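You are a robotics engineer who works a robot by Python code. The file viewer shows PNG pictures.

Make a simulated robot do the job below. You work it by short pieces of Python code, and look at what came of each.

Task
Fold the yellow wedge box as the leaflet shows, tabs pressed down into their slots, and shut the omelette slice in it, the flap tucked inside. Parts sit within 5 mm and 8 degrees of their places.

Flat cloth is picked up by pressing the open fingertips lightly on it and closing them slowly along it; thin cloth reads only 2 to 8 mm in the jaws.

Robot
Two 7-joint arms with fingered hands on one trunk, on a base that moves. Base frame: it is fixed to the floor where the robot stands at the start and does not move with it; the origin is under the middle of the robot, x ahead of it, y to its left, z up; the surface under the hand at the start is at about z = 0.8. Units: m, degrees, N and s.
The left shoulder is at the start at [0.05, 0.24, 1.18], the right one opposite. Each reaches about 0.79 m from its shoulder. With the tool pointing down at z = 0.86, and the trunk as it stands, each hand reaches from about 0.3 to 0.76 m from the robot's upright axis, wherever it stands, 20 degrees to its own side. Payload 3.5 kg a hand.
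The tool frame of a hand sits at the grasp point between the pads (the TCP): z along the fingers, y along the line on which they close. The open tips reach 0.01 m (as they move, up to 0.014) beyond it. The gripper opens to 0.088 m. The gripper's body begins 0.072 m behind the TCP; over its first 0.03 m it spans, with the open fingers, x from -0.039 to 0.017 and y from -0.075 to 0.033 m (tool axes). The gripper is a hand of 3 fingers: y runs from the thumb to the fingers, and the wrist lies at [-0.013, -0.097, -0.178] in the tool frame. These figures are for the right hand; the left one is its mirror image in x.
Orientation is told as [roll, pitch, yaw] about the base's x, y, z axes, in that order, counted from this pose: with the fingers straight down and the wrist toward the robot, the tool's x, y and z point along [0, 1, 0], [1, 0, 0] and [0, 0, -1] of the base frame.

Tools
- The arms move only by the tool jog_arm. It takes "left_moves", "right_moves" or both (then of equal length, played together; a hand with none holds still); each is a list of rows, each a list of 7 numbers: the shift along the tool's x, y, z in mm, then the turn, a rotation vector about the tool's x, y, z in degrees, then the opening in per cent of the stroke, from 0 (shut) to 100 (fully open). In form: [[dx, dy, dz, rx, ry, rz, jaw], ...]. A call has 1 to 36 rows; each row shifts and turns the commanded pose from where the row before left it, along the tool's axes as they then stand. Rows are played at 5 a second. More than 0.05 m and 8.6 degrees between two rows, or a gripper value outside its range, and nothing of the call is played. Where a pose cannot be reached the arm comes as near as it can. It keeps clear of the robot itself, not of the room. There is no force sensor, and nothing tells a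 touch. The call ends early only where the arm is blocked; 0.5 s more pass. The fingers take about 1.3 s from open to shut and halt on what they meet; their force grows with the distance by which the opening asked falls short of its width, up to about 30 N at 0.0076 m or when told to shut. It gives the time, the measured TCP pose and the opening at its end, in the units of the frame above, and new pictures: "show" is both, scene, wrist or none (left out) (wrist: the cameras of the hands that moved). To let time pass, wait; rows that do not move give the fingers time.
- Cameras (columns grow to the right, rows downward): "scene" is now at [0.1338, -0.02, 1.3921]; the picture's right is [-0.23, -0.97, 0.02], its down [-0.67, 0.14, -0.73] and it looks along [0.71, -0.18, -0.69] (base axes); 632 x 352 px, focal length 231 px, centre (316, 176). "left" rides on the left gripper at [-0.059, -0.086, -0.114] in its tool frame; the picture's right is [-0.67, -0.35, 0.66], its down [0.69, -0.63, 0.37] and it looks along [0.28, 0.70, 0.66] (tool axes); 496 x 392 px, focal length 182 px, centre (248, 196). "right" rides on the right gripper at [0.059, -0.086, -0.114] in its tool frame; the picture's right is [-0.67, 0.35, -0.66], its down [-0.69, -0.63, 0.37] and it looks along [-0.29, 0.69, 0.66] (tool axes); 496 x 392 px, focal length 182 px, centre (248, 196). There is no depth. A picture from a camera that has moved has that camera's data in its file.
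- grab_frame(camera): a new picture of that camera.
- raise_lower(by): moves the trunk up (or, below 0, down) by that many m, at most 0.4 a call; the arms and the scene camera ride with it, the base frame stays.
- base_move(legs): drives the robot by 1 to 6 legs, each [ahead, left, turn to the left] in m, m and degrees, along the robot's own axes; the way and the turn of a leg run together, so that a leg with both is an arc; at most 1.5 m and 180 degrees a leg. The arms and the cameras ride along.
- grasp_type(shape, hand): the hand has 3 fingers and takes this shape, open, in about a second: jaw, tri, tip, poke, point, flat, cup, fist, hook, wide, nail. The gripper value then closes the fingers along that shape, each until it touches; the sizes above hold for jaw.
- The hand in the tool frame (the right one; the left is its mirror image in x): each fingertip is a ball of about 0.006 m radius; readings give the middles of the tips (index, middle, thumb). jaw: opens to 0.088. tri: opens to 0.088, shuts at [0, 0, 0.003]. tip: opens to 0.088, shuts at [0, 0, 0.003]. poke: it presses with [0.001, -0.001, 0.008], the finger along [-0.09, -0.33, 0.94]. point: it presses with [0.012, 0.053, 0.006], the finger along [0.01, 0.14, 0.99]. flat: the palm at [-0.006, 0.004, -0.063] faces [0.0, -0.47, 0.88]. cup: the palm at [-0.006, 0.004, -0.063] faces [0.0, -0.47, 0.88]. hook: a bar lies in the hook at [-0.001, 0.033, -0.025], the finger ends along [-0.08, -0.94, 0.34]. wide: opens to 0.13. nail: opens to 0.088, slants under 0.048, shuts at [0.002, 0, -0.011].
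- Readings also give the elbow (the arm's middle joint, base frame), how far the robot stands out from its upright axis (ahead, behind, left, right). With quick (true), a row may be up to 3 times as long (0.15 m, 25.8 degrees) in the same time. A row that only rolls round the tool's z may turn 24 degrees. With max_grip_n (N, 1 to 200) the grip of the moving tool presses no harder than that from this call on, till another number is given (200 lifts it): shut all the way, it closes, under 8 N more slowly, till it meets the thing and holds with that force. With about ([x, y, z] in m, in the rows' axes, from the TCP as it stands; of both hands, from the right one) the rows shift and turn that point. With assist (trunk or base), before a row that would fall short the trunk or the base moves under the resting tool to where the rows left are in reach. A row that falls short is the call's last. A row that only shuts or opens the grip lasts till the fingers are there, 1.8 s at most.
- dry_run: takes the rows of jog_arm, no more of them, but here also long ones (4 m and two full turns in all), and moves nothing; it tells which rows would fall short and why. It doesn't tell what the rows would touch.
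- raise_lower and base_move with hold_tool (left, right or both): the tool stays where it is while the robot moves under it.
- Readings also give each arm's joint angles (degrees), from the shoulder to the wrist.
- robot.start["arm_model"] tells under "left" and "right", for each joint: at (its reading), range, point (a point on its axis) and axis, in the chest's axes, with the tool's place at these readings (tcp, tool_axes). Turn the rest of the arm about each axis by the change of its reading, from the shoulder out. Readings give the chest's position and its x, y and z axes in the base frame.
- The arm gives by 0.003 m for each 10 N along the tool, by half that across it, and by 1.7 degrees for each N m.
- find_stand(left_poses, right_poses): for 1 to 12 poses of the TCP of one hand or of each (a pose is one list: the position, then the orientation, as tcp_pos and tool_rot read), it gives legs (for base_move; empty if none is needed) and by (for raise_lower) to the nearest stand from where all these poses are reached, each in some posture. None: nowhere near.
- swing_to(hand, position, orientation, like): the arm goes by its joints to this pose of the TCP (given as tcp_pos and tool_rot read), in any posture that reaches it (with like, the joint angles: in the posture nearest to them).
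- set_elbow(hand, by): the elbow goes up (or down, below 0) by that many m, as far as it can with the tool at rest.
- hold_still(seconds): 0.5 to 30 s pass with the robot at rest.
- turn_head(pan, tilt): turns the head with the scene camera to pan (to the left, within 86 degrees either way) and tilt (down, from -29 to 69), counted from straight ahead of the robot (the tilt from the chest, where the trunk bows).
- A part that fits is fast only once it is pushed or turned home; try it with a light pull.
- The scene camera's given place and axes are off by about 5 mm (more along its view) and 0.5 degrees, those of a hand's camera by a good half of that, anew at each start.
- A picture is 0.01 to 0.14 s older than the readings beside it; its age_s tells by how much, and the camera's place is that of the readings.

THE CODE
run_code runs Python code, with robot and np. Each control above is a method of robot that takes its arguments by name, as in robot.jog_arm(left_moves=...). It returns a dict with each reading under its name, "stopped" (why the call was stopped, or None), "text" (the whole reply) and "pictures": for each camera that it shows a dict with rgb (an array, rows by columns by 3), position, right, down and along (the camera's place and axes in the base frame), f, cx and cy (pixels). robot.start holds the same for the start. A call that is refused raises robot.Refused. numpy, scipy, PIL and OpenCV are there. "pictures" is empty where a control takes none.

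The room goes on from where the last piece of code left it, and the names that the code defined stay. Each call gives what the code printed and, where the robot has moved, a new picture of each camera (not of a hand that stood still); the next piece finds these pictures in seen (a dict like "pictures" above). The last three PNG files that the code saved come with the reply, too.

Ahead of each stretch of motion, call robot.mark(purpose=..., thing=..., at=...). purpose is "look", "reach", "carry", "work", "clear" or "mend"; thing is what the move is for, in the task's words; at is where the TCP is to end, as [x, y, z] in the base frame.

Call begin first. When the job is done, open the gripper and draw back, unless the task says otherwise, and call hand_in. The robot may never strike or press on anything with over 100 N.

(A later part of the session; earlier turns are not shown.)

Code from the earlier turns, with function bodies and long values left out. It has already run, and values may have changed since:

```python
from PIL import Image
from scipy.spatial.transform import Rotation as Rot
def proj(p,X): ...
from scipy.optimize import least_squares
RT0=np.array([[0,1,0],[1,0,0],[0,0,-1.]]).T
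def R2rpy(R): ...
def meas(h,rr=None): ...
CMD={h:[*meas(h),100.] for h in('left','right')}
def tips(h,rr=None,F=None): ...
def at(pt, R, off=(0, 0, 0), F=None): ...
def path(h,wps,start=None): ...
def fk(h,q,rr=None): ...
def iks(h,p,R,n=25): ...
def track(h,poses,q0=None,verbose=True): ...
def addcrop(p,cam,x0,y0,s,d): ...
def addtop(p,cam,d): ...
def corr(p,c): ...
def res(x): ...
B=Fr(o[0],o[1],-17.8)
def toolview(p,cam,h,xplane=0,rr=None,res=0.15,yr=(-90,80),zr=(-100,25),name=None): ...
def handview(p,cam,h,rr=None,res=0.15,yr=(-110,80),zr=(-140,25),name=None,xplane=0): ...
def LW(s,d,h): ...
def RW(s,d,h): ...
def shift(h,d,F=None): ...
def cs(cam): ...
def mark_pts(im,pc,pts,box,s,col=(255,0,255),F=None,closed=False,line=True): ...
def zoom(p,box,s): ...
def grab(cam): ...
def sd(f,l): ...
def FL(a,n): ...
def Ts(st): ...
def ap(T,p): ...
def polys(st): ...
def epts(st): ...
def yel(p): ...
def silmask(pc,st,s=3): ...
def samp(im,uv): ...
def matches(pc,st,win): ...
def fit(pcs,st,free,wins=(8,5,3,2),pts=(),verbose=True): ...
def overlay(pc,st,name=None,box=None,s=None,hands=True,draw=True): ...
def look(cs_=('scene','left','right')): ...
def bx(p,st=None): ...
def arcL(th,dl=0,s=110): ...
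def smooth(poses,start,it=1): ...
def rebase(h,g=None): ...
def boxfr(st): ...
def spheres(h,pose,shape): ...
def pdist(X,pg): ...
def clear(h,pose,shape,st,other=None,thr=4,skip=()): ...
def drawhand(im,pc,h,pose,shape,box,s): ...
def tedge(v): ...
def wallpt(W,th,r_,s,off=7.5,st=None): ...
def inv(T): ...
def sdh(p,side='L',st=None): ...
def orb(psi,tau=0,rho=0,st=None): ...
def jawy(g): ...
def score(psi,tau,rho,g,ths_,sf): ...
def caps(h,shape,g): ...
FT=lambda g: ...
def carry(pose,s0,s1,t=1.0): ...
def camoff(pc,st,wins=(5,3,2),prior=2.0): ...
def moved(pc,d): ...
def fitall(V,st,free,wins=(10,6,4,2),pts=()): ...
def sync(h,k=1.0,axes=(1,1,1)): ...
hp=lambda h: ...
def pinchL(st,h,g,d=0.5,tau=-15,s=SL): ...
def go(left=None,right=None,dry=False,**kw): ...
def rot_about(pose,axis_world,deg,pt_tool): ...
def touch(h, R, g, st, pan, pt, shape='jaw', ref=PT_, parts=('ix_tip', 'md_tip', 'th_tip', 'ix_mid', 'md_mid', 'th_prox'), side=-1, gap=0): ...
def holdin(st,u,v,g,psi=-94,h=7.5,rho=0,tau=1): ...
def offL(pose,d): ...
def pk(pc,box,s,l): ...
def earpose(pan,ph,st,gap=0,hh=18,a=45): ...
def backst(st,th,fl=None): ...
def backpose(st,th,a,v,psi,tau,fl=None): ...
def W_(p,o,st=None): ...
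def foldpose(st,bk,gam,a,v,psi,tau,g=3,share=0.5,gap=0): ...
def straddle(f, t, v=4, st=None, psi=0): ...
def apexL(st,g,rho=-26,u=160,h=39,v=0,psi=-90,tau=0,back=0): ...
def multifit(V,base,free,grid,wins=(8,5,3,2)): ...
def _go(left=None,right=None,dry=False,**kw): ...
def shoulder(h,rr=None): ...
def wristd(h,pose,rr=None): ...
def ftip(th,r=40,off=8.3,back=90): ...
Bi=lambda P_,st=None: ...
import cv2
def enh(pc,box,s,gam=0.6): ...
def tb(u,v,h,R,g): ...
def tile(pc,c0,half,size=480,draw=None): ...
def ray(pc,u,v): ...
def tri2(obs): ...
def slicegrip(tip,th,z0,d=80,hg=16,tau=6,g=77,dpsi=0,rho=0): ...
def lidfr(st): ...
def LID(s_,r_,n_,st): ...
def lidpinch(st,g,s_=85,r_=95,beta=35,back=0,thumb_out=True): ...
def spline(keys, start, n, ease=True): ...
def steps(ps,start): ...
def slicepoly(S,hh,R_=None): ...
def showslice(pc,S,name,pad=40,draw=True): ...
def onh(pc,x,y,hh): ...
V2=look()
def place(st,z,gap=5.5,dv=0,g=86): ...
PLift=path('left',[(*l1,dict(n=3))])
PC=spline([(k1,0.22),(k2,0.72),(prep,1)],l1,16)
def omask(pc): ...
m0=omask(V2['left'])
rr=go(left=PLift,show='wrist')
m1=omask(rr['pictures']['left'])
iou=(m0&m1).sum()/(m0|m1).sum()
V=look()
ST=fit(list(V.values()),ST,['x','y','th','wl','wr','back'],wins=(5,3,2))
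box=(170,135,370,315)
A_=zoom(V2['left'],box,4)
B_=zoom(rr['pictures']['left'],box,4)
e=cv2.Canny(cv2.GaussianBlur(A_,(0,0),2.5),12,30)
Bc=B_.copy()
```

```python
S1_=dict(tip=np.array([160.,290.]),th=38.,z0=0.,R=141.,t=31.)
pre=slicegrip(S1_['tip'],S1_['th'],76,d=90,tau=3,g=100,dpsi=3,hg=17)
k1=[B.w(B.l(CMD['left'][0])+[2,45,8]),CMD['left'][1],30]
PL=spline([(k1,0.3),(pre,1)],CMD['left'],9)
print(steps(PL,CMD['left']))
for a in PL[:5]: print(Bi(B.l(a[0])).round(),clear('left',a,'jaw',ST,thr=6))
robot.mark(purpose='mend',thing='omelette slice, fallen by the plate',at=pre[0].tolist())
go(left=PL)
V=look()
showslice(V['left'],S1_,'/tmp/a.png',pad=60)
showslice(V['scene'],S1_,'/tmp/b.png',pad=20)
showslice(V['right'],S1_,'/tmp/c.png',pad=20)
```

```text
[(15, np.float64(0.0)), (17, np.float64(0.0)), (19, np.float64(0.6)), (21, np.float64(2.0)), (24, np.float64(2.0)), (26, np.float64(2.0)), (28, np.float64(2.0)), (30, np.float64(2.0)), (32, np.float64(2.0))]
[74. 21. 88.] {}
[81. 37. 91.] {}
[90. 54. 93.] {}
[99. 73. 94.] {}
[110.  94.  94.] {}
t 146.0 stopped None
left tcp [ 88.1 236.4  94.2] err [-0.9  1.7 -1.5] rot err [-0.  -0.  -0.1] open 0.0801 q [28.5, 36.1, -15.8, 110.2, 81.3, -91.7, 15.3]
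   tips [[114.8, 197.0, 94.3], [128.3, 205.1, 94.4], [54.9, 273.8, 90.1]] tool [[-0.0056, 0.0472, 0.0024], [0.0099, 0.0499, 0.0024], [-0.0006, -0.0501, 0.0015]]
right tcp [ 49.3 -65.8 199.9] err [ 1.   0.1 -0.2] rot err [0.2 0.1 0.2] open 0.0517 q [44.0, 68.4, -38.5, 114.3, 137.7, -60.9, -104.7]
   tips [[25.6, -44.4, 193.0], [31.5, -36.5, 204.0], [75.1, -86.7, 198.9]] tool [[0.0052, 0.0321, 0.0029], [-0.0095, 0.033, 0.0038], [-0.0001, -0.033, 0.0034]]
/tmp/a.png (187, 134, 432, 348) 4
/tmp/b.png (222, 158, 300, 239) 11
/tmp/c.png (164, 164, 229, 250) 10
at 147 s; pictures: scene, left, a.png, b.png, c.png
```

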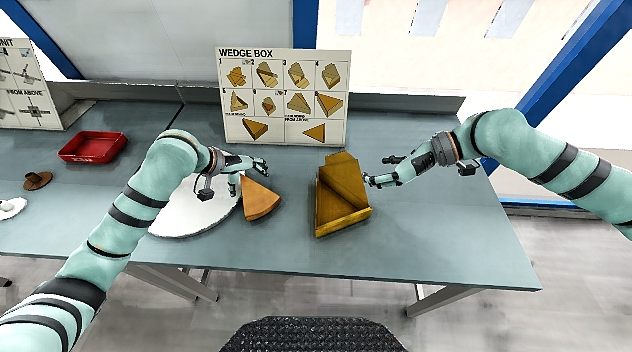

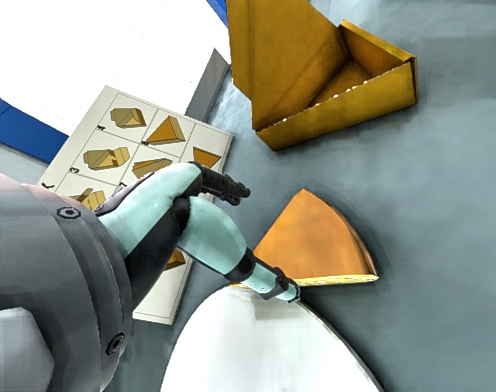

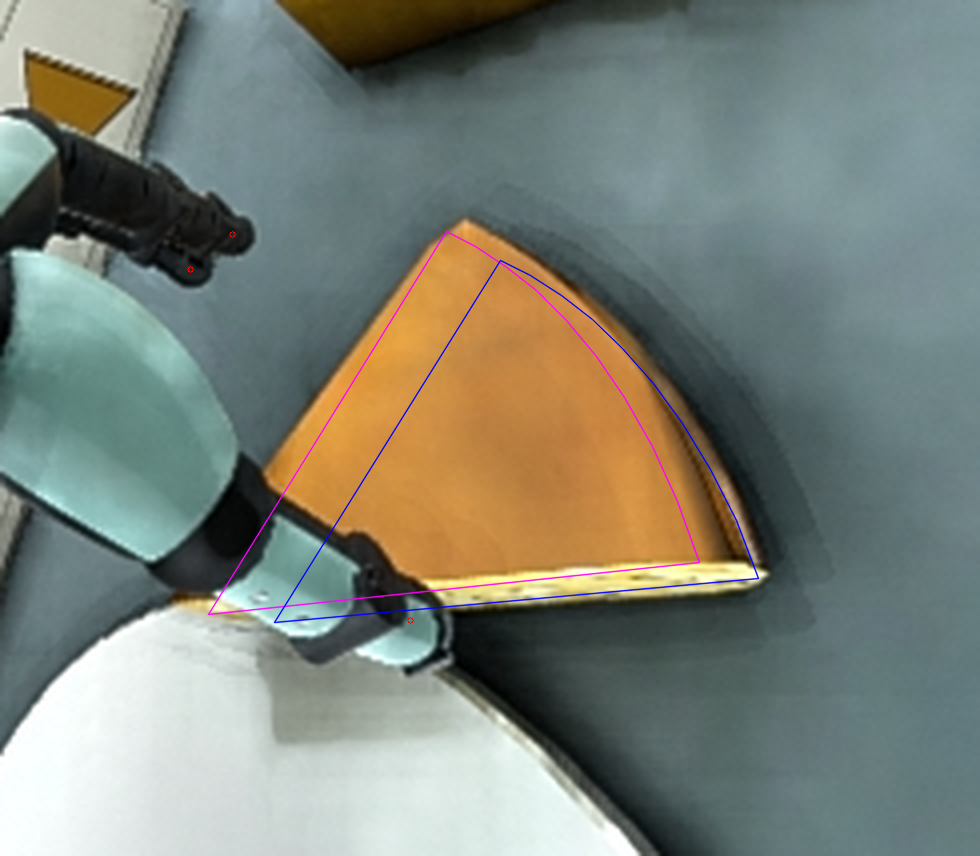

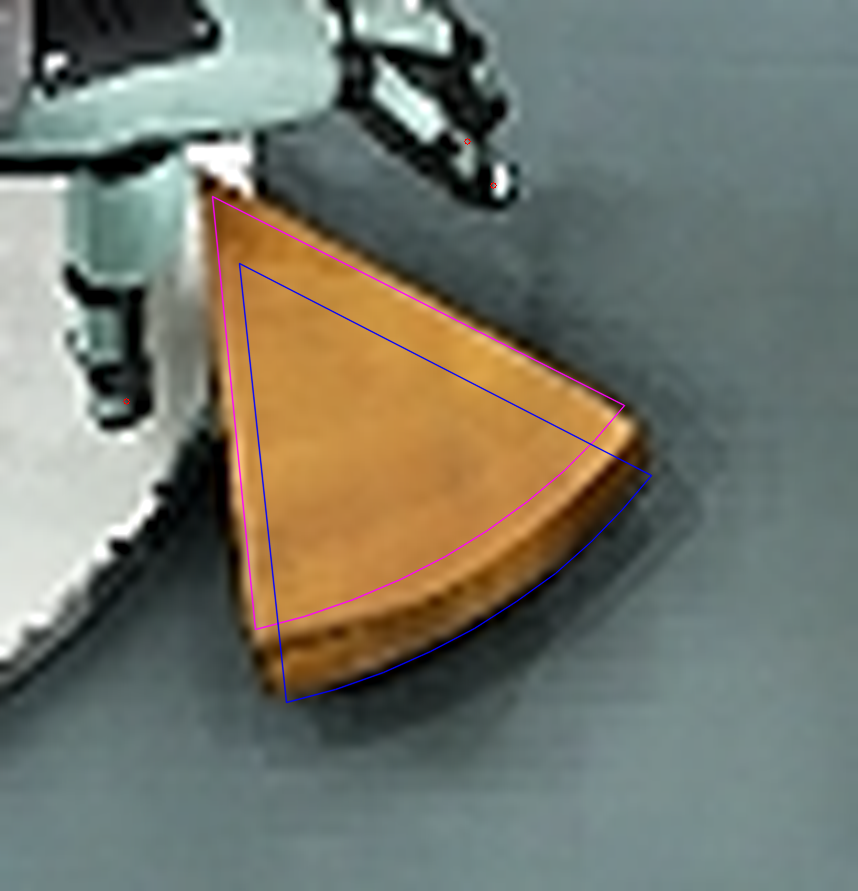

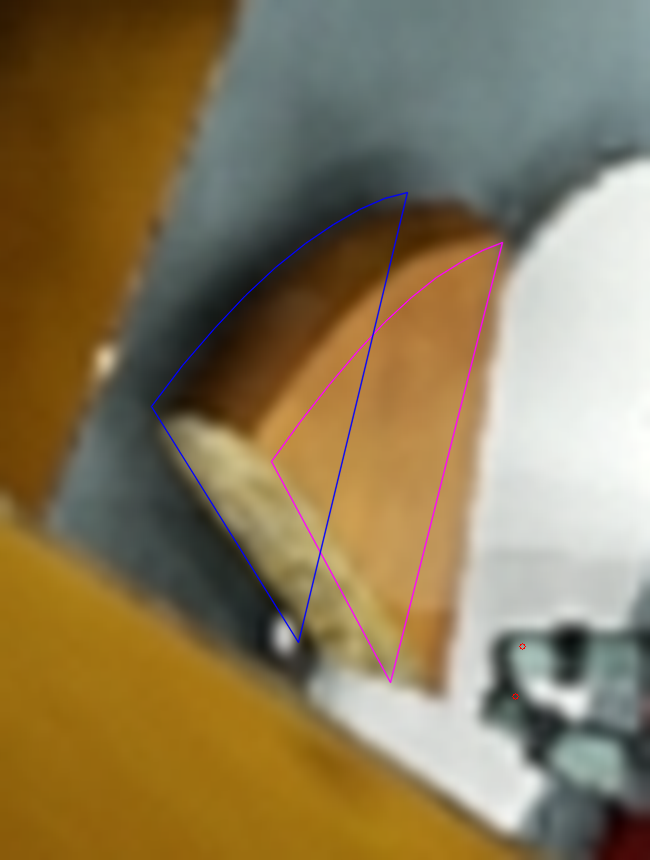

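```python
def spt(side,r,z): a=np.radians(180-22.5*side);return np.array([r*np.cos(a),r*np.sin(a),z])
def sT(x):
    G=np.eye(4);G[:3,:3]=Rot.from_euler('ZYX',x[3:6],degrees=True).as_matrix();G[:3,3]=x[:3];return G
L_=(V['left'],(187,134),4);S_=(V['scene'],(222,158),11);R_=(V['right'],(164,164),10)
ptsS=[(L_,spt(1,0,31),170,602),(L_,spt(1,141,14),769,576),(L_,spt(-1,139,22),467,218),(S_,spt(1,0,31),200,175),(S_,spt(-1,136,27),632,420),(S_,spt(1,136,27),258,640),(S_,spt(1,137,1),283,702),(R_,spt(1,0,31),445,695),(R_,spt(-1,138,3),165,420),(R_,spt(1,135,28),505,240)]
linS=[(L_,(spt(1,10,0),spt(1,130,0)),450,613),(L_,(spt(1,10,0),spt(1,130,0)),700,594),(L_,(spt(-1,10,31),spt(-1,130,31)),265,470),(L_,(spt(-1,10,31),spt(-1,130,31)),400,288),(L_,(spt(1,10,31),spt(1,130,31)),440,580),(L_,(spt(1,10,31),spt(1,130,31)),680,562)]
def fitS(x0,ptsS,linS):
    def f(x):
        G=sT(x);o=[]
        for (pc,b,s),p,u,v in ptsS: o+=list(proj(pc,B.w(ap(G,p)))-[b[0]+u/s,b[1]+v/s])
        for (pc,b,s),(p,q),u,v in linS:
            a,c=proj(pc,B.w(ap(G,np.array([p,q]))));d=(c-a)/np.linalg.norm(c-a);w=np.array([b[0]+u/s,b[1]+v/s])-a;o.append(d[0]*w[1]-d[1]*w[0])
        return np.array(o)
    r=least_squares(f,x0,loss='soft_l1');print(r.x.round(1),r.fun.round(1));return r.x
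xs=fitS([160,290,18,38,-8,0],ptsS,linS);GS=sT(xs)
print('corners bottom',ap(GS,np.array([spt(1,136,0),spt(0,136,0),spt(-1,136,0),spt(0,0,0)])).round(1))
# plate rim
rim=[onh(V['left'],187+x/4,134+y/4,18.5) for x,y in ((455,665),(520,720),(600,795),(655,850),(150,607),(60,665),(5,740))]
rim=np.array(rim);print(rim.round(1))
r=least_squares(lambda c:np.hypot(rim[:,0]-c[0],rim[:,1]-c[1])-c[2],[130,440,170]);print(r.x.round(1),r.fun.round(1));PLATE=r.x
```

```text
[157.4 289.6  22.1  37.6  -7.9  -0.9] [ 0.2  0.  -2.6 -0.7  1.1  2.  -0.3 -1.  -0.8 -0.  -0.4  0.4 -0.9 -1.4
  1.4 -0.4  2.7 -0.7  0.4 -0.7  2.4  1.5 -0.7 -0.6 -0.3 -0.2]
corners bottom [[ 27.2 254.9   4.1]
 [ 50.7 207.3   3.5]
 [ 90.5 172.3   5.7]
 [157.4 289.6  22.1]]
[[ 84.6 285.1  18.5]
 [ 67.6 292.1  18.5]
 [ 50.1 300.6  18.5]
 [ 39.8 306.2  18.5]
 [201.6 295.4  18.5]
 [245.2 324.4  18.5]
 [267.8 355.8  18.5]]
[131.  439.5 161. ] [ 0.3 -0.5 -0.3  0.5 -0.5  1.2 -0.6]
at 147 s; pictures: none, as the robot has not moved
```

```python
Image.fromarray(zoom(V['scene'],(212,40,356,150),8)).save('/tmp/a.png')
Image.fromarray(zoom(V2['left'],(40,50,220,220),6)).save('/tmp/b.png')
import glob,os
print(sorted(glob.glob('/tmp/*.png'),key=os.path.getmtime)[:60])
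```

```text
['/tmp/v_right.png', '/tmp/v_scene.png', '/tmp/v_left.png', '/tmp/c.png', '/tmp/a.png', '/tmp/b.png']
at 147 s; pictures: a.png, b.png
```

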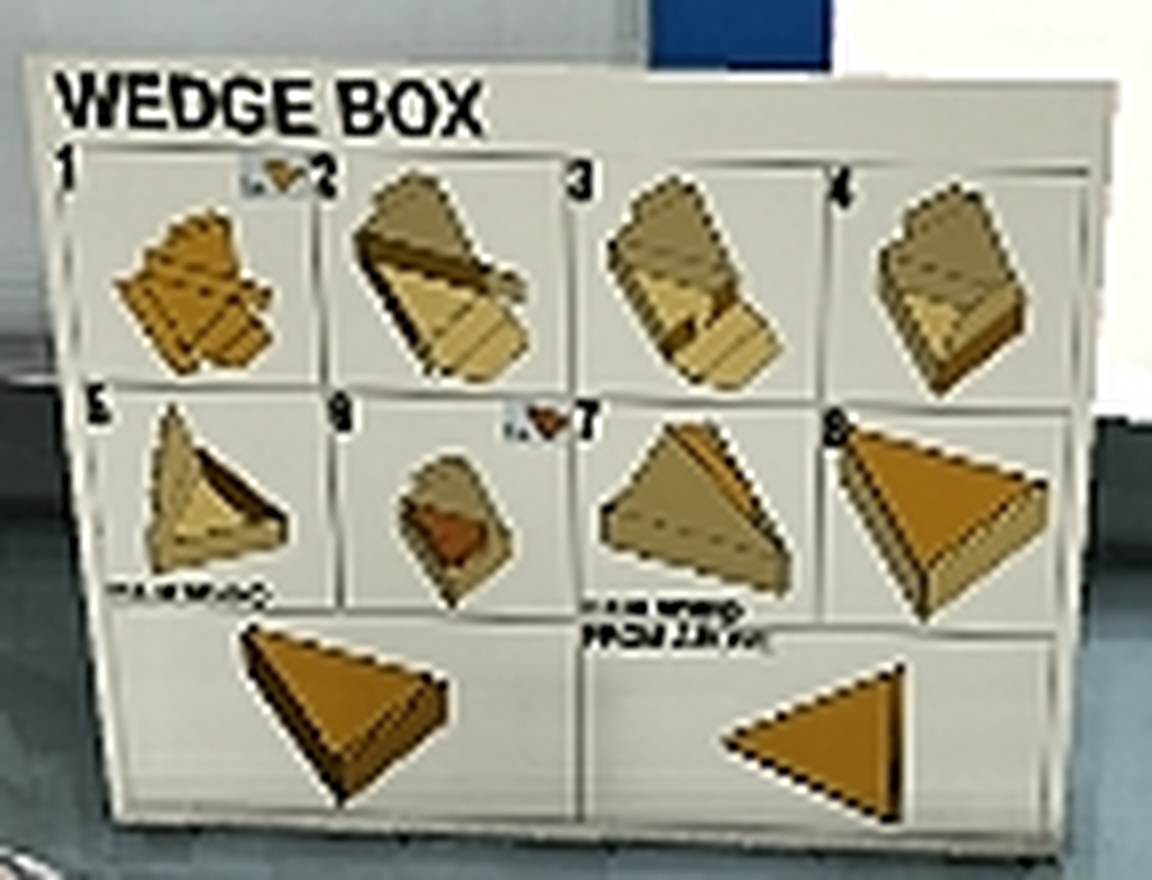

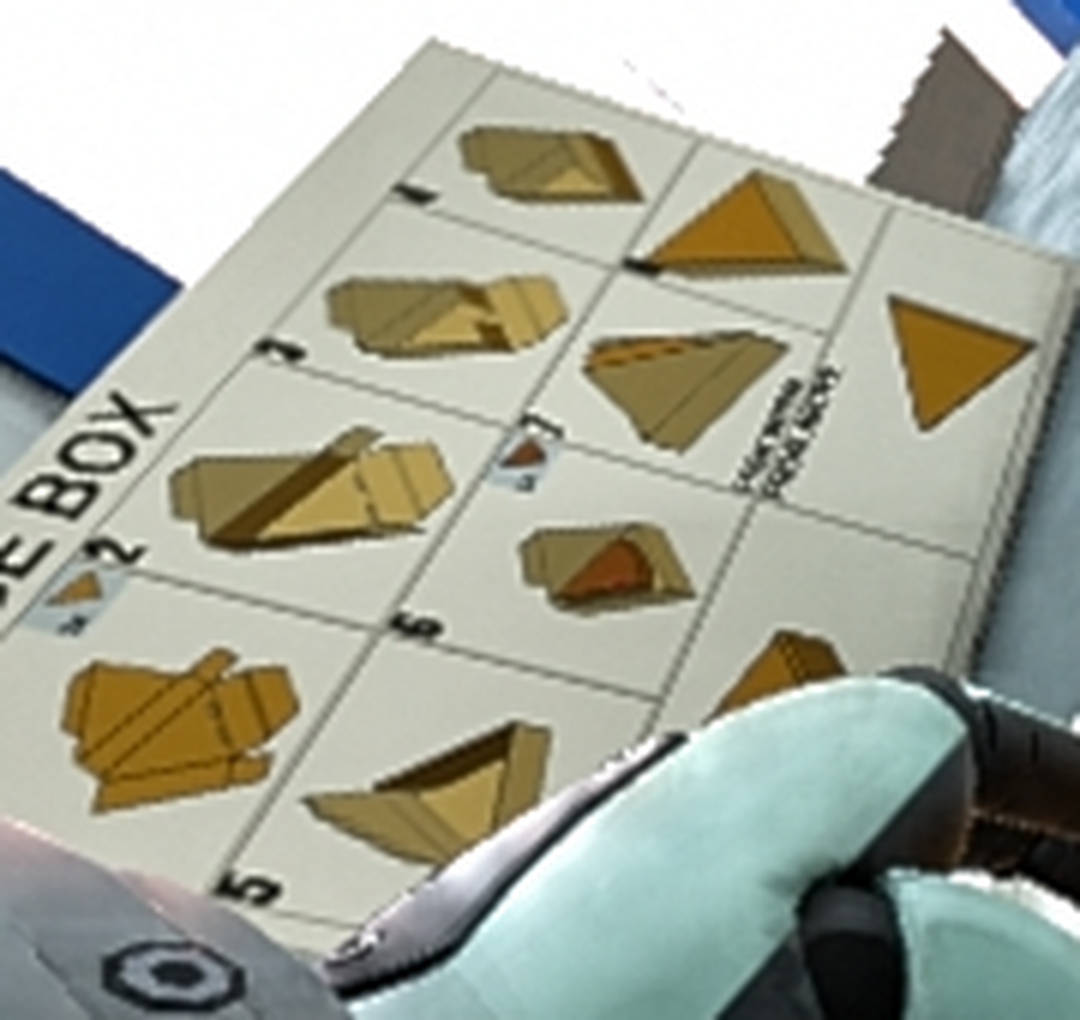

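```python
def gripT(G,d=89,hg=14,tau=3,dpsi=1,dv=-0.8,g=100,up=0):
    # hand pose for a slice with frame G (in B)
    Rloc=Rot.from_euler('ZYX',[-90+dpsi,-tau,0],degrees=True).as_matrix()@RT0
    R=B.R@G[:3,:3]@Rloc
    return [at(ap(G,np.array([-d,dv,hg+up])),R,(0,0,2.7)),R,g]
xs2=xs.copy();xs2[5]=0;xs2[4]=-8.5;GS=sT(xs2)
gp=gripT(GS);mid=gripT(GS,up=32)
print(B.l(gp[0]).round(1),R2rpy(gp[1]),R2rpy(CMD['left'][1]))
PL=path('left',[(*mid,dict(n=3)),(*gp,dict(n=4))])
PL+=[[gp[0],gp[1],0]]*3
robot.mark(purpose='mend',thing='omelette slice, gripped anew',at=gp[0].tolist())
go(left=PL,max_grip_n=20)
V=look(('scene','left'))
print(ap(inv(GS),tips('left')).round(1))
Image.fromarray(zoom(V['left'],(160,120,380,330),4)).save('/tmp/a.png')
```

```text
[ 86.1 233.8  25.4] [  8.51136325  -3.11482546 -69.63857695] [ 6.36110936e-15 -3.00000000e+00 -6.68000000e+01]
t 150.0 stopped None
left tcp [ 85.7 231.5  27.3] err [-0.5 -2.3  1.9] rot err [-0.3 -0.1  0. ] open 0.077 q [21.2, 30.9, -19.1, 107.9, 64.9, -80.2, 1.2]
   tips [[114.4, 188.0, 29.2], [117.5, 207.4, 27.2], [56.0, 269.9, 23.6]] tool [[-0.0045, 0.052, 0.0005], [0.0096, 0.0386, 0.0038], [0.0003, -0.0486, 0.0009]]
right tcp [ 49.  -65.9 200. ] err [ 0.7  0.  -0.1] rot err [0.2 0.1 0.2] open 0.0517 q [44.1, 68.4, -38.4, 114.2, 137.8, -60.9, -104.6]
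   tips [[25.4, -44.5, 193.1], [31.2, -36.6, 204.1], [74.8, -86.7, 199.0]] tool [[0.0052, 0.0321, 0.0029], [-0.0095, 0.033, 0.0038], [-0.0001, -0.033, 0.0034]]
[[-94.  -54.2  21.3]
 [-80.1 -40.7  17.2]
 [-91.1  46.3  15.1]]
at 150 s; pictures: scene, left, a.png
```

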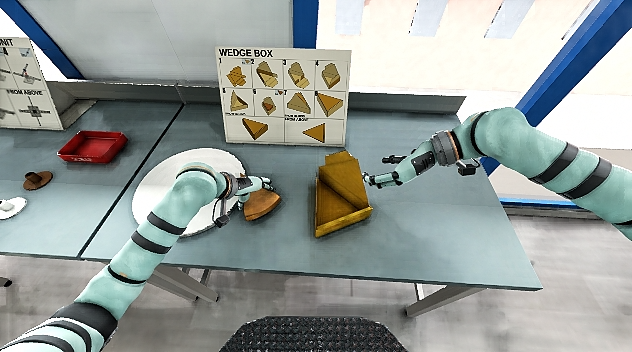

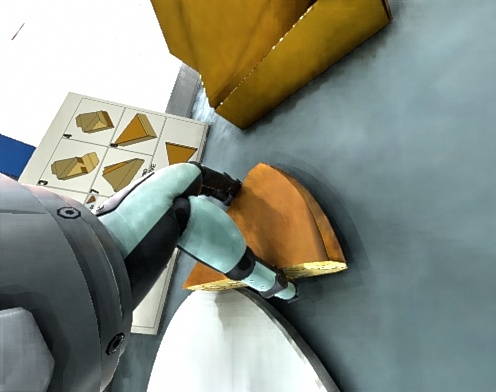

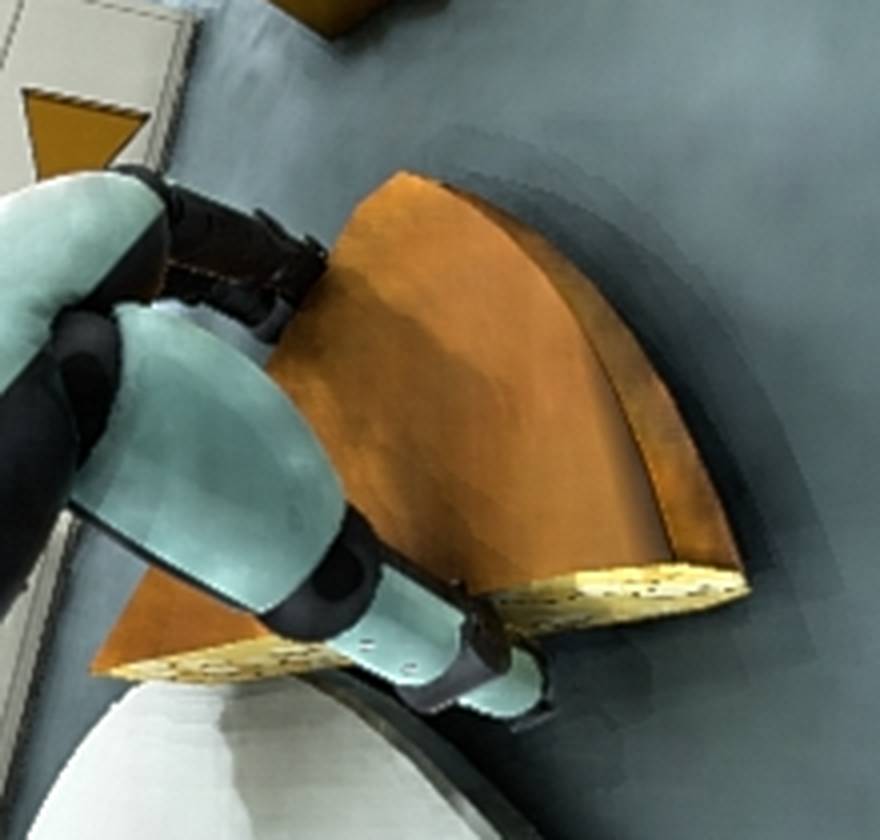

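```python
ims=[]
for i in range(3):
    last=robot.hold_still(seconds=0.5)
    print(last['time'],last['left_opening'],last['left_fingertips'],(B.l(meas('left')[0])-B.l(CMD['left'][0])).round(1))
    pc=grab('left');ims.append(zoom(pc,(190,150,320,315),4))
Image.fromarray(np.hstack(ims)).save('/tmp/a.png')
Image.fromarray(zoom(grab('right'),(160,160,250,260),9)).save('/tmp/b.png')
```

```text
150.5 0.0727 [[-0.0048, 0.0485, 0.0022], [0.0088, 0.0387, 0.0028], [0.0015, -0.0427, 0.0019]] [-0.  -1.   1.7]
151.0 0.0732 [[-0.0056, 0.0486, 0.0017], [0.0088, 0.0387, 0.0028], [0.0015, -0.0427, 0.0019]] [-0.  -1.   1.7]
151.5 0.0732 [[-0.0056, 0.0486, 0.0017], [0.0088, 0.0387, 0.0028], [0.0015, -0.0427, 0.0019]] [-0.  -1.   1.7]
at 151 s; pictures: scene, left, a.png, b.png
```

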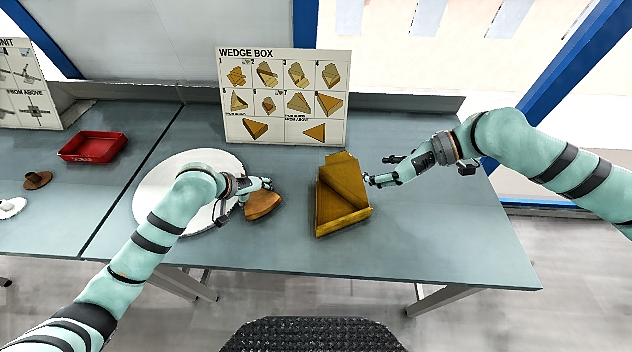

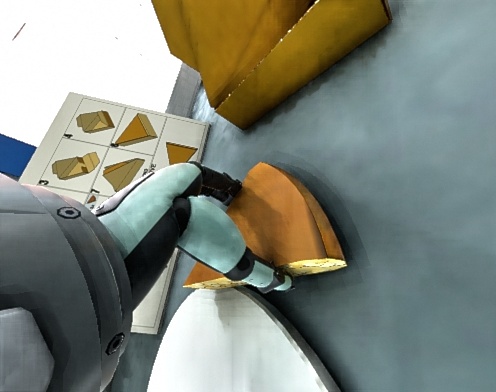

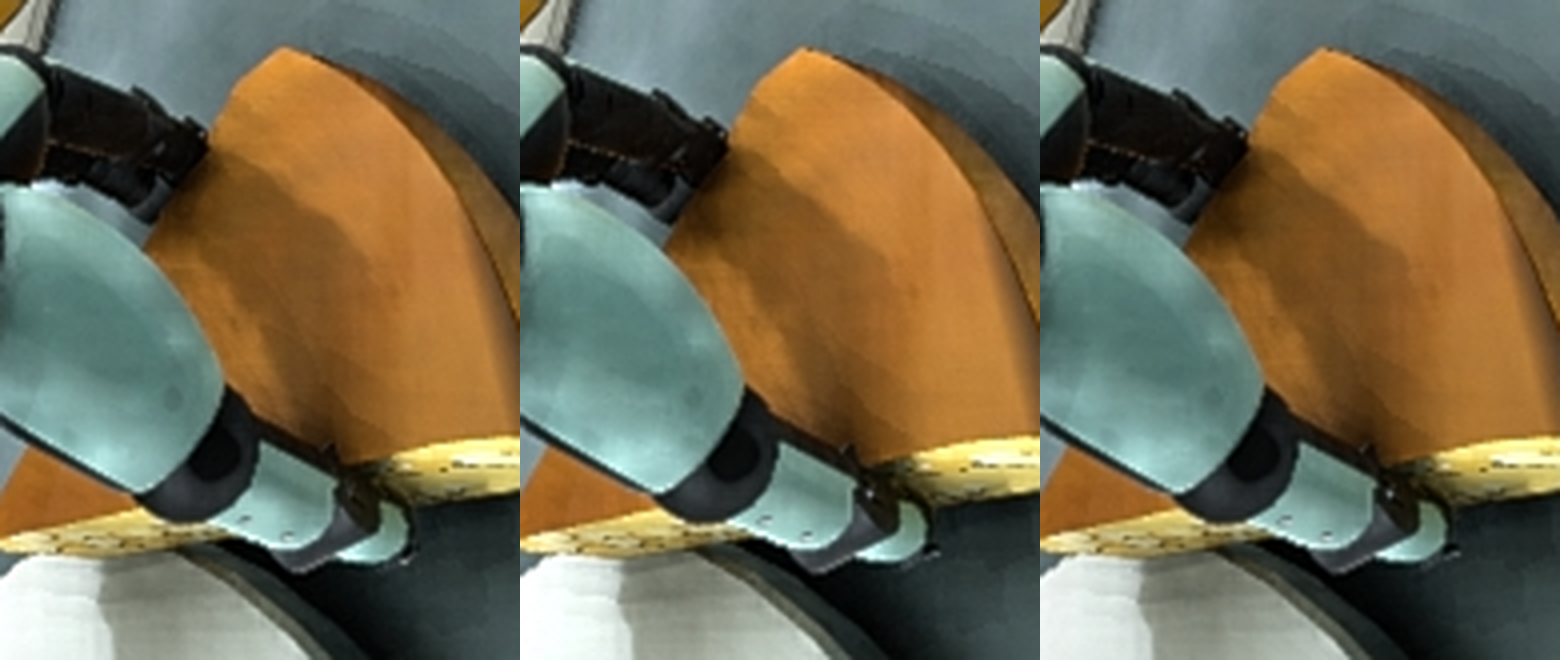

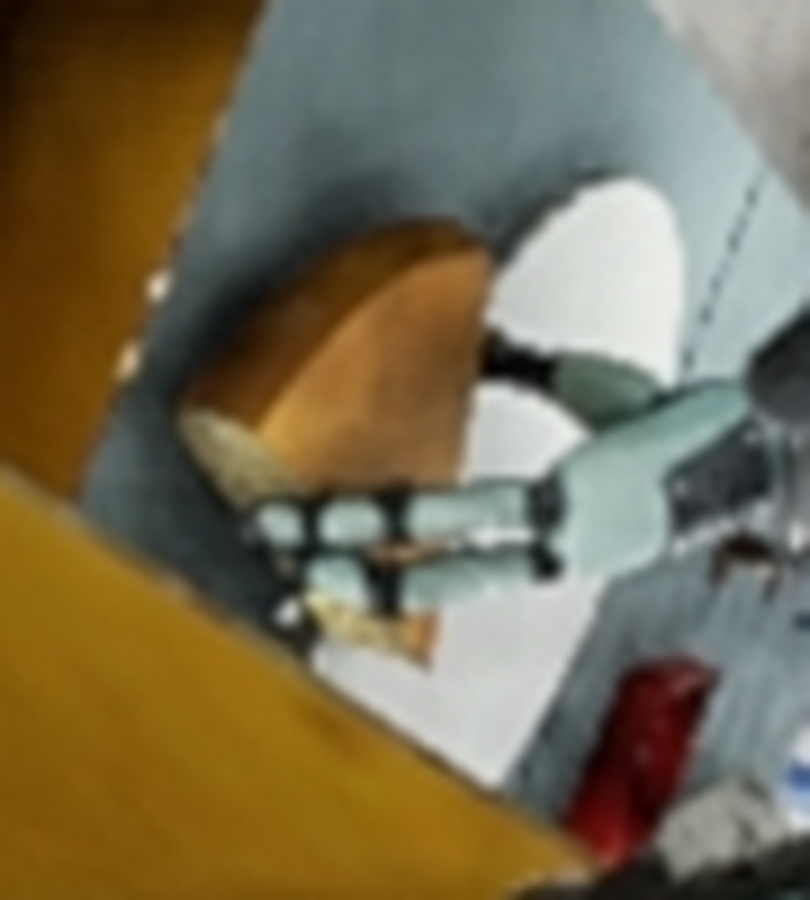

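```python
pc0=grab('left')
gp=list(CMD['left'])
Hloc=np.eye(4);Hloc[:3,:3]=B.R.T@gp[1];Hloc[:3,3]=B.l(gp[0]);HS=inv(GS)@Hloc   # hand in the slice's frame
def handfor(G,g=0):
    H_=G@HS;return [B.w(H_[:3,3]),B.R@H_[:3,:3],g]
def Gat(c,th,pitch=0):
    # slice frame with its grip point (-89,0,0) at c
    G=sT([0,0,0,th,pitch,0]);G[:3,3]=np.array(c)-G[:3,:3]@[-89,0,0];return G
c_=ap(GS,np.array([-89.,0,0]));print(c_)
a=handfor(Gat(c_+[0,0,10],37.6,-7));b=handfor(Gat(c_+[-2,-16,24],35,-1))
PL=path('left',[(*a,dict(n=2)),(*b,dict(n=3))])
robot.mark(purpose='carry',thing='omelette slice into the box',at=place(ST,0)[0].tolist())
go(left=PL)
V=look()
box=(170,135,370,315)
A_=zoom(pc0,box,4);B_=zoom(V['left'],box,4)
e=cv2.Canny(cv2.GaussianBlur(A_,(0,0),2.5),12,30);Bc=B_.copy();Bc[e>0]=(255,0,255)
Image.fromarray(np.hstack([B_,Bc])).save('/tmp/a.png')
Image.fromarray(zoom(V['right'],(160,160,260,260),9)).save('/tmp/b.png')
```

```text
[ 87.69477624 235.838815     8.89951088]
t 152.7 stopped None
left tcp [ 88.1 218.4  51.2] err [ 2.3 -0.7  1.6] rot err [ 0.2 -0.1 -0.1] open 0.0738 q [26.5, 32.7, -19.2, 105.8, 77.1, -85.6, 4.8]
   tips [[111.6, 177.4, 50.3], [118.0, 192.2, 50.5], [64.9, 253.3, 46.5]] tool [[-0.005, 0.0469, 0.0032], [0.0088, 0.0387, 0.0028], [0.0015, -0.042, 0.0026]]
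right tcp [ 49.8 -65.9 199.9] err [ 1.4  0.  -0.2] rot err [0.2 0.1 0.2] open 0.0517 q [44.1, 68.5, -38.4, 114.4, 137.7, -60.8, -104.6]
   tips [[26.1, -44.5, 193.0], [31.9, -36.6, 204.0], [75.6, -86.7, 198.9]] tool [[0.0052, 0.0321, 0.0029], [-0.0095, 0.033, 0.0038], [-0.0001, -0.033, 0.0034]]
at 153 s; pictures: scene, left, a.png, b.png
```

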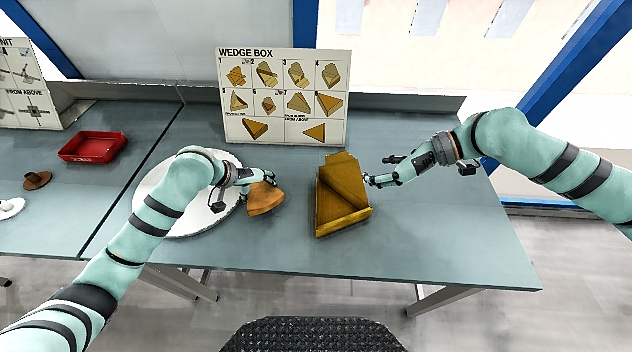

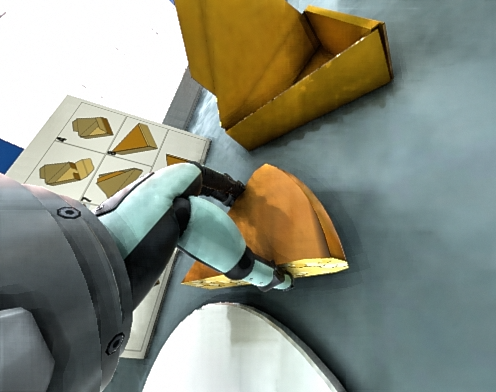

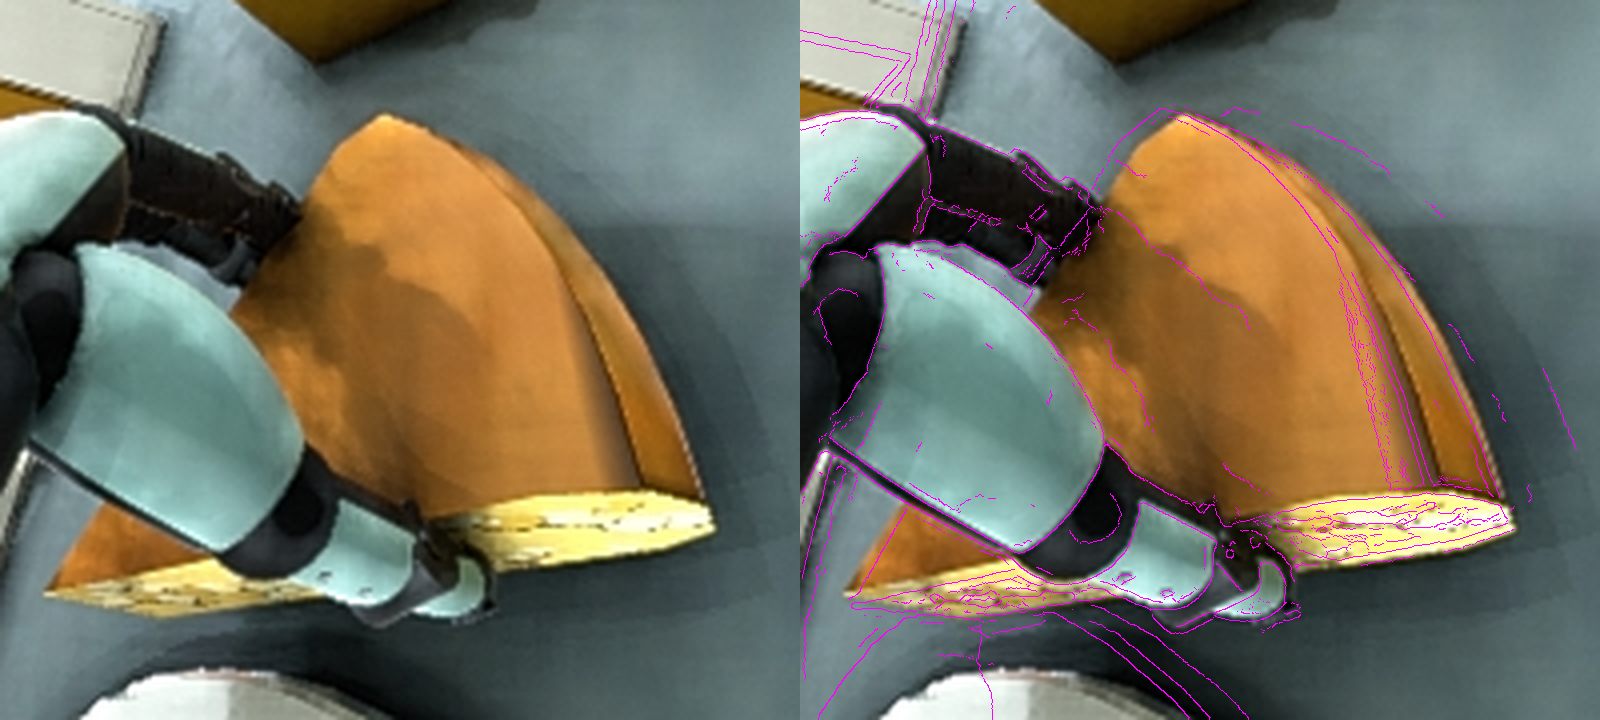

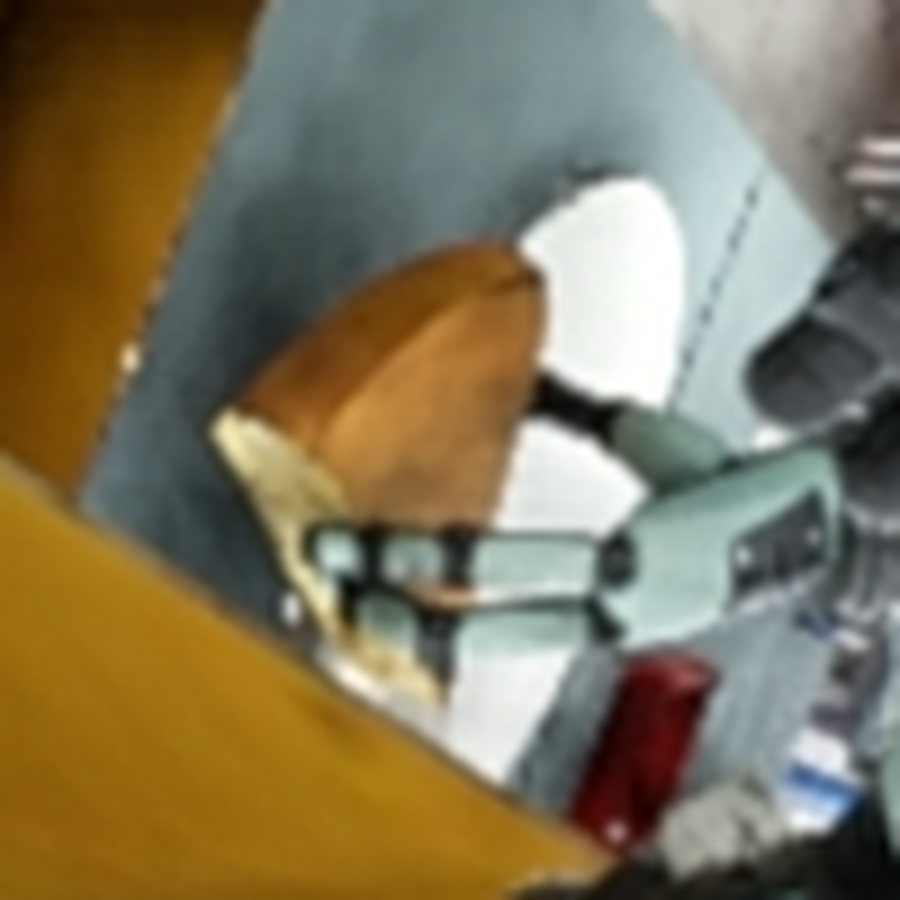

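```python
pc1=V['left']
b2=handfor(Gat([82,158,38],26,1.5))
PL=path('left',[(*b2,dict(n=5))])
go(left=PL)
V=look()
B_=zoom(V['left'],box,4)
e=cv2.Canny(cv2.GaussianBlur(zoom(pc1,box,4),(0,0),2.5),12,30);Bc=B_.copy();Bc[e>0]=(255,0,255)
Image.fromarray(np.hstack([B_,Bc])).save('/tmp/a.png')
Image.fromarray(zoom(V['right'],(150,150,270,270),8)).save('/tmp/b.png')
```

```text
t 154.2 stopped None
left tcp [ 83.  157.4  56. ] err [ 0.3 -0.2  1.3] rot err [0.2 0.1 0. ] open 0.0731 q [32.9, 27.6, -24.3, 101.3, 81.4, -88.7, 3.4]
   tips [[101.4, 113.8, 55.7], [108.1, 126.6, 53.4], [63.8, 193.9, 51.3]] tool [[-0.0034, 0.0471, 0.0027], [0.0084, 0.0386, 0.0043], [-0.0004, -0.0414, 0.0027]]
right tcp [ 49.5 -66.1 199.8] err [ 1.2 -0.2 -0.3] rot err [0.2 0.1 0.2] open 0.0517 q [44.0, 68.5, -38.4, 114.4, 137.7, -60.8, -104.6]
   tips [[25.8, -44.7, 192.9], [31.7, -36.8, 203.9], [75.3, -86.9, 198.8]] tool [[0.0052, 0.0321, 0.0029], [-0.0095, 0.033, 0.0038], [-0.0001, -0.033, 0.0034]]
at 154 s; pictures: scene, left, a.png, b.png
```

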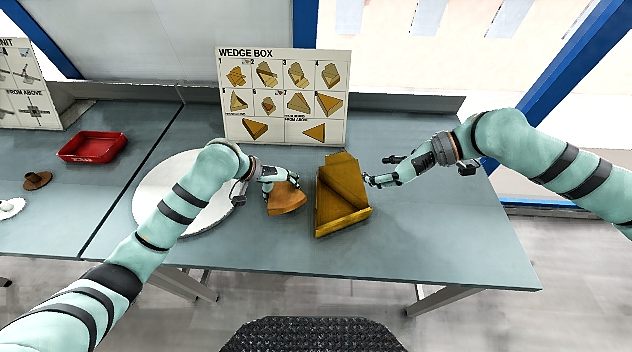

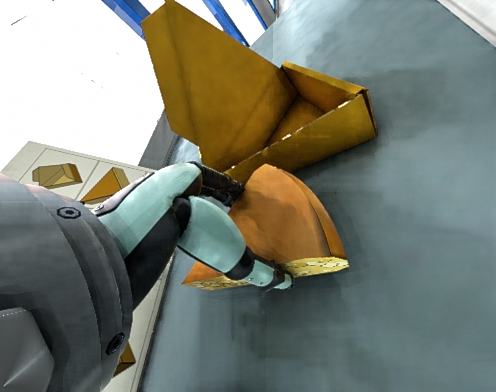

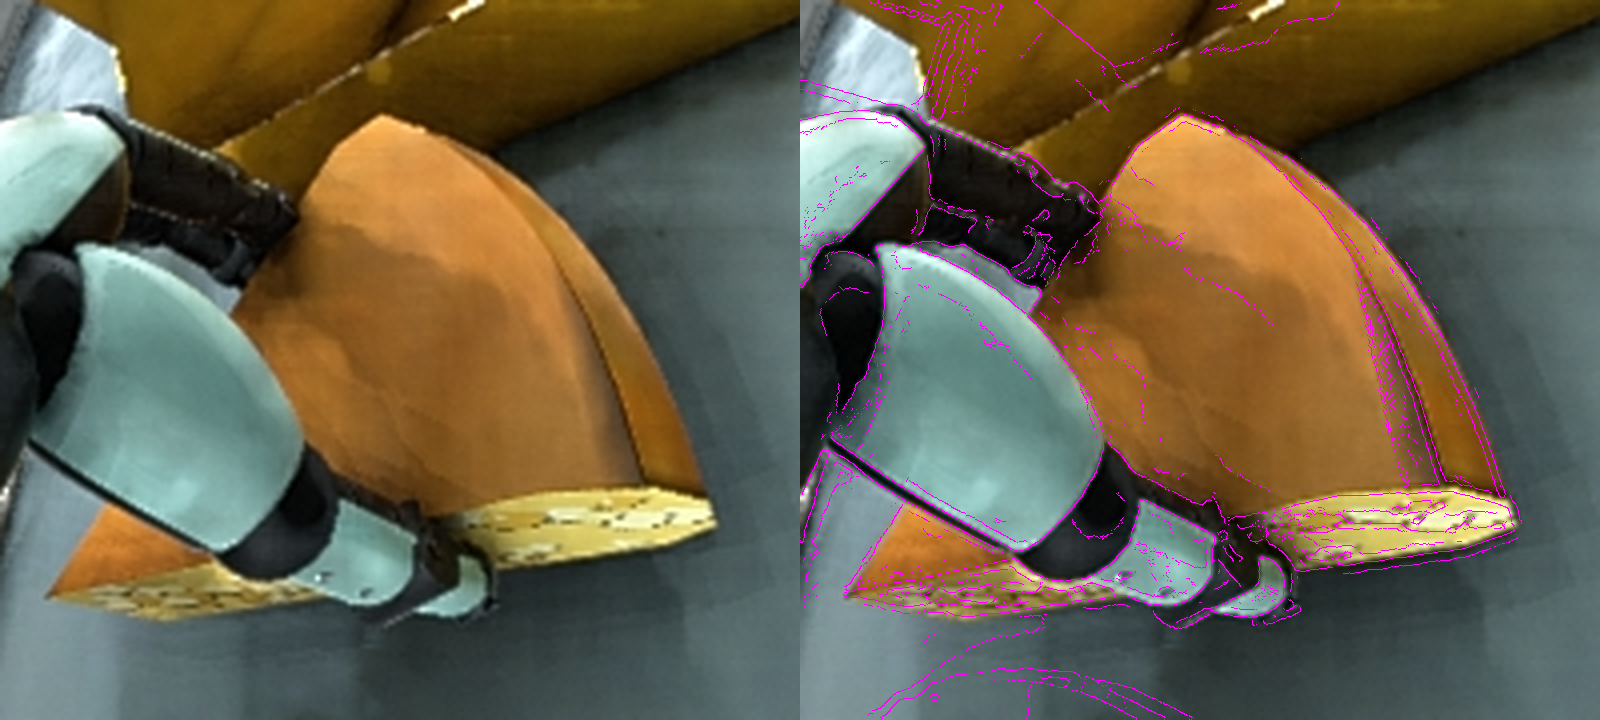

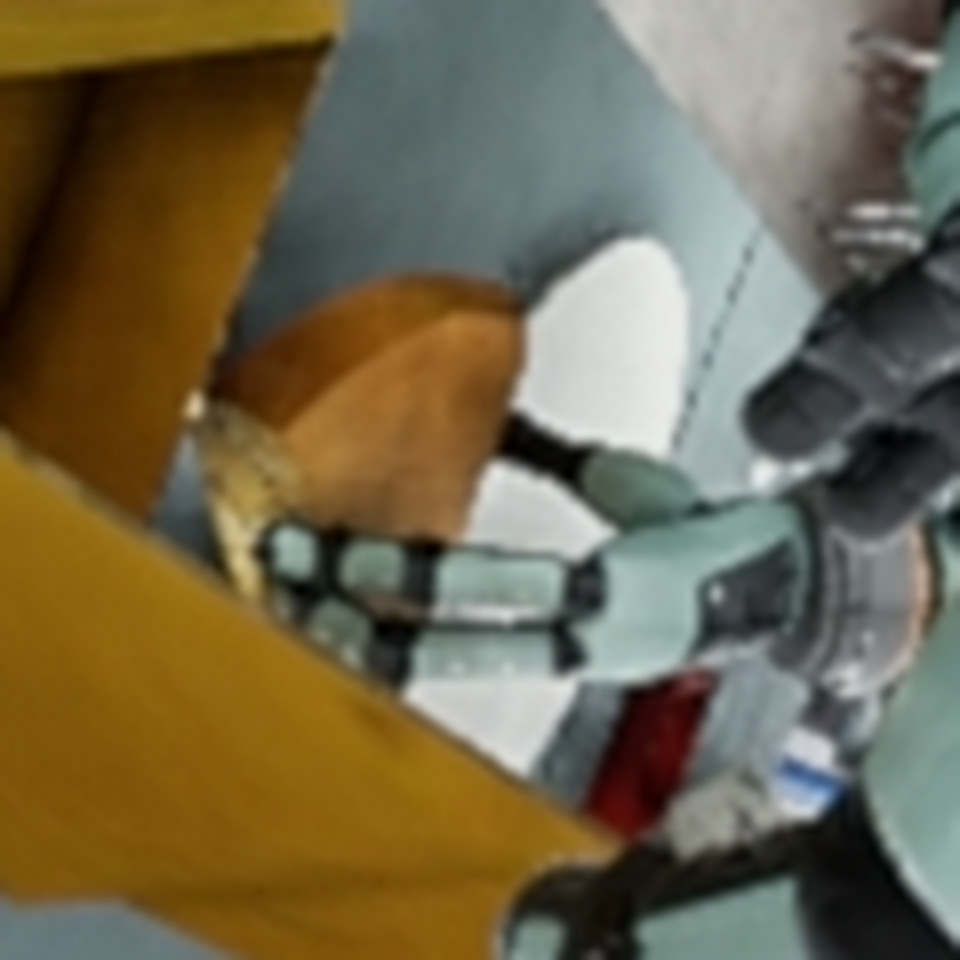

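```python
G0=sT([188.8,484.4,18.6,22.7,0,0])
def onface(pc,x,y,G,side):
    o,d=ray(pc,x,y);Gi=inv(G);o=ap(Gi,B.l(o));d=Gi[:3,:3]@(d@B.R)
    e=spt(side,1,0);n=np.array([-e[1],e[0],0]);p=o-d*(o@n)/(d@n);return p
feat={}
for n,(x,y,side) in dict(tt=(65,567,1),tb=(172,589,1),lc=(719,520,1),rc=(402,95,-1),rk=(350,130,-1),re=(245,295,-1),lt=(480,510,1),lb=(560,553,1)).items():
    p=onface(V2['left'],170+x/4,135+y/4,G0,side);feat[n]=p;print(n,np.hypot(p[0],p[1]).round(1),p[2].round(1))
L_=(V['left'],(170,135),4)
Image.fromarray(zoom(V['scene'],(250,165,320,225),14)).save('/tmp/a.png')
pts_=[(L_,feat['tt'],47,597),(L_,feat['lc'],718,523),(L_,feat['rc'],383,114)]
lin_=[(L_,(spt(-1,20,feat['re'][2]),spt(-1,120,feat['re'][2])),240,302),(L_,(spt(1,20,feat['lt'][2]),spt(1,120,feat['lt'][2])),490,503),(L_,(spt(1,20,feat['lb'][2]),spt(1,120,feat['lb'][2])),520,570),(L_,(spt(1,20,feat['lb'][2]),spt(1,120,feat['lb'][2])),250,608)]
Gc=Gat([82,158,38],26,1.5)
xs=fitS([*Gc[:3,3],26,0,0],pts_,lin_);print(ap(sT(xs),np.array([-89,0,0.])))
```

```text
tt 22.6 17.9
tb 28.4 -23.1
lc 142.6 8.7
rc 137.9 24.5
rk 123.8 31.2
re 77.5 29.7
lt 115.6 28.3
lb 109.9 -7.1
[161.4 194.2  37.4  23.8   1.1   5.4] [-0.1  1.2 -0.6 -1.2  1.7 -0.5  0.1 -0.9 -0.6  1. ]
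[ 80.01630632 158.34445725  39.06886868]
at 154 s; pictures: a.png
```

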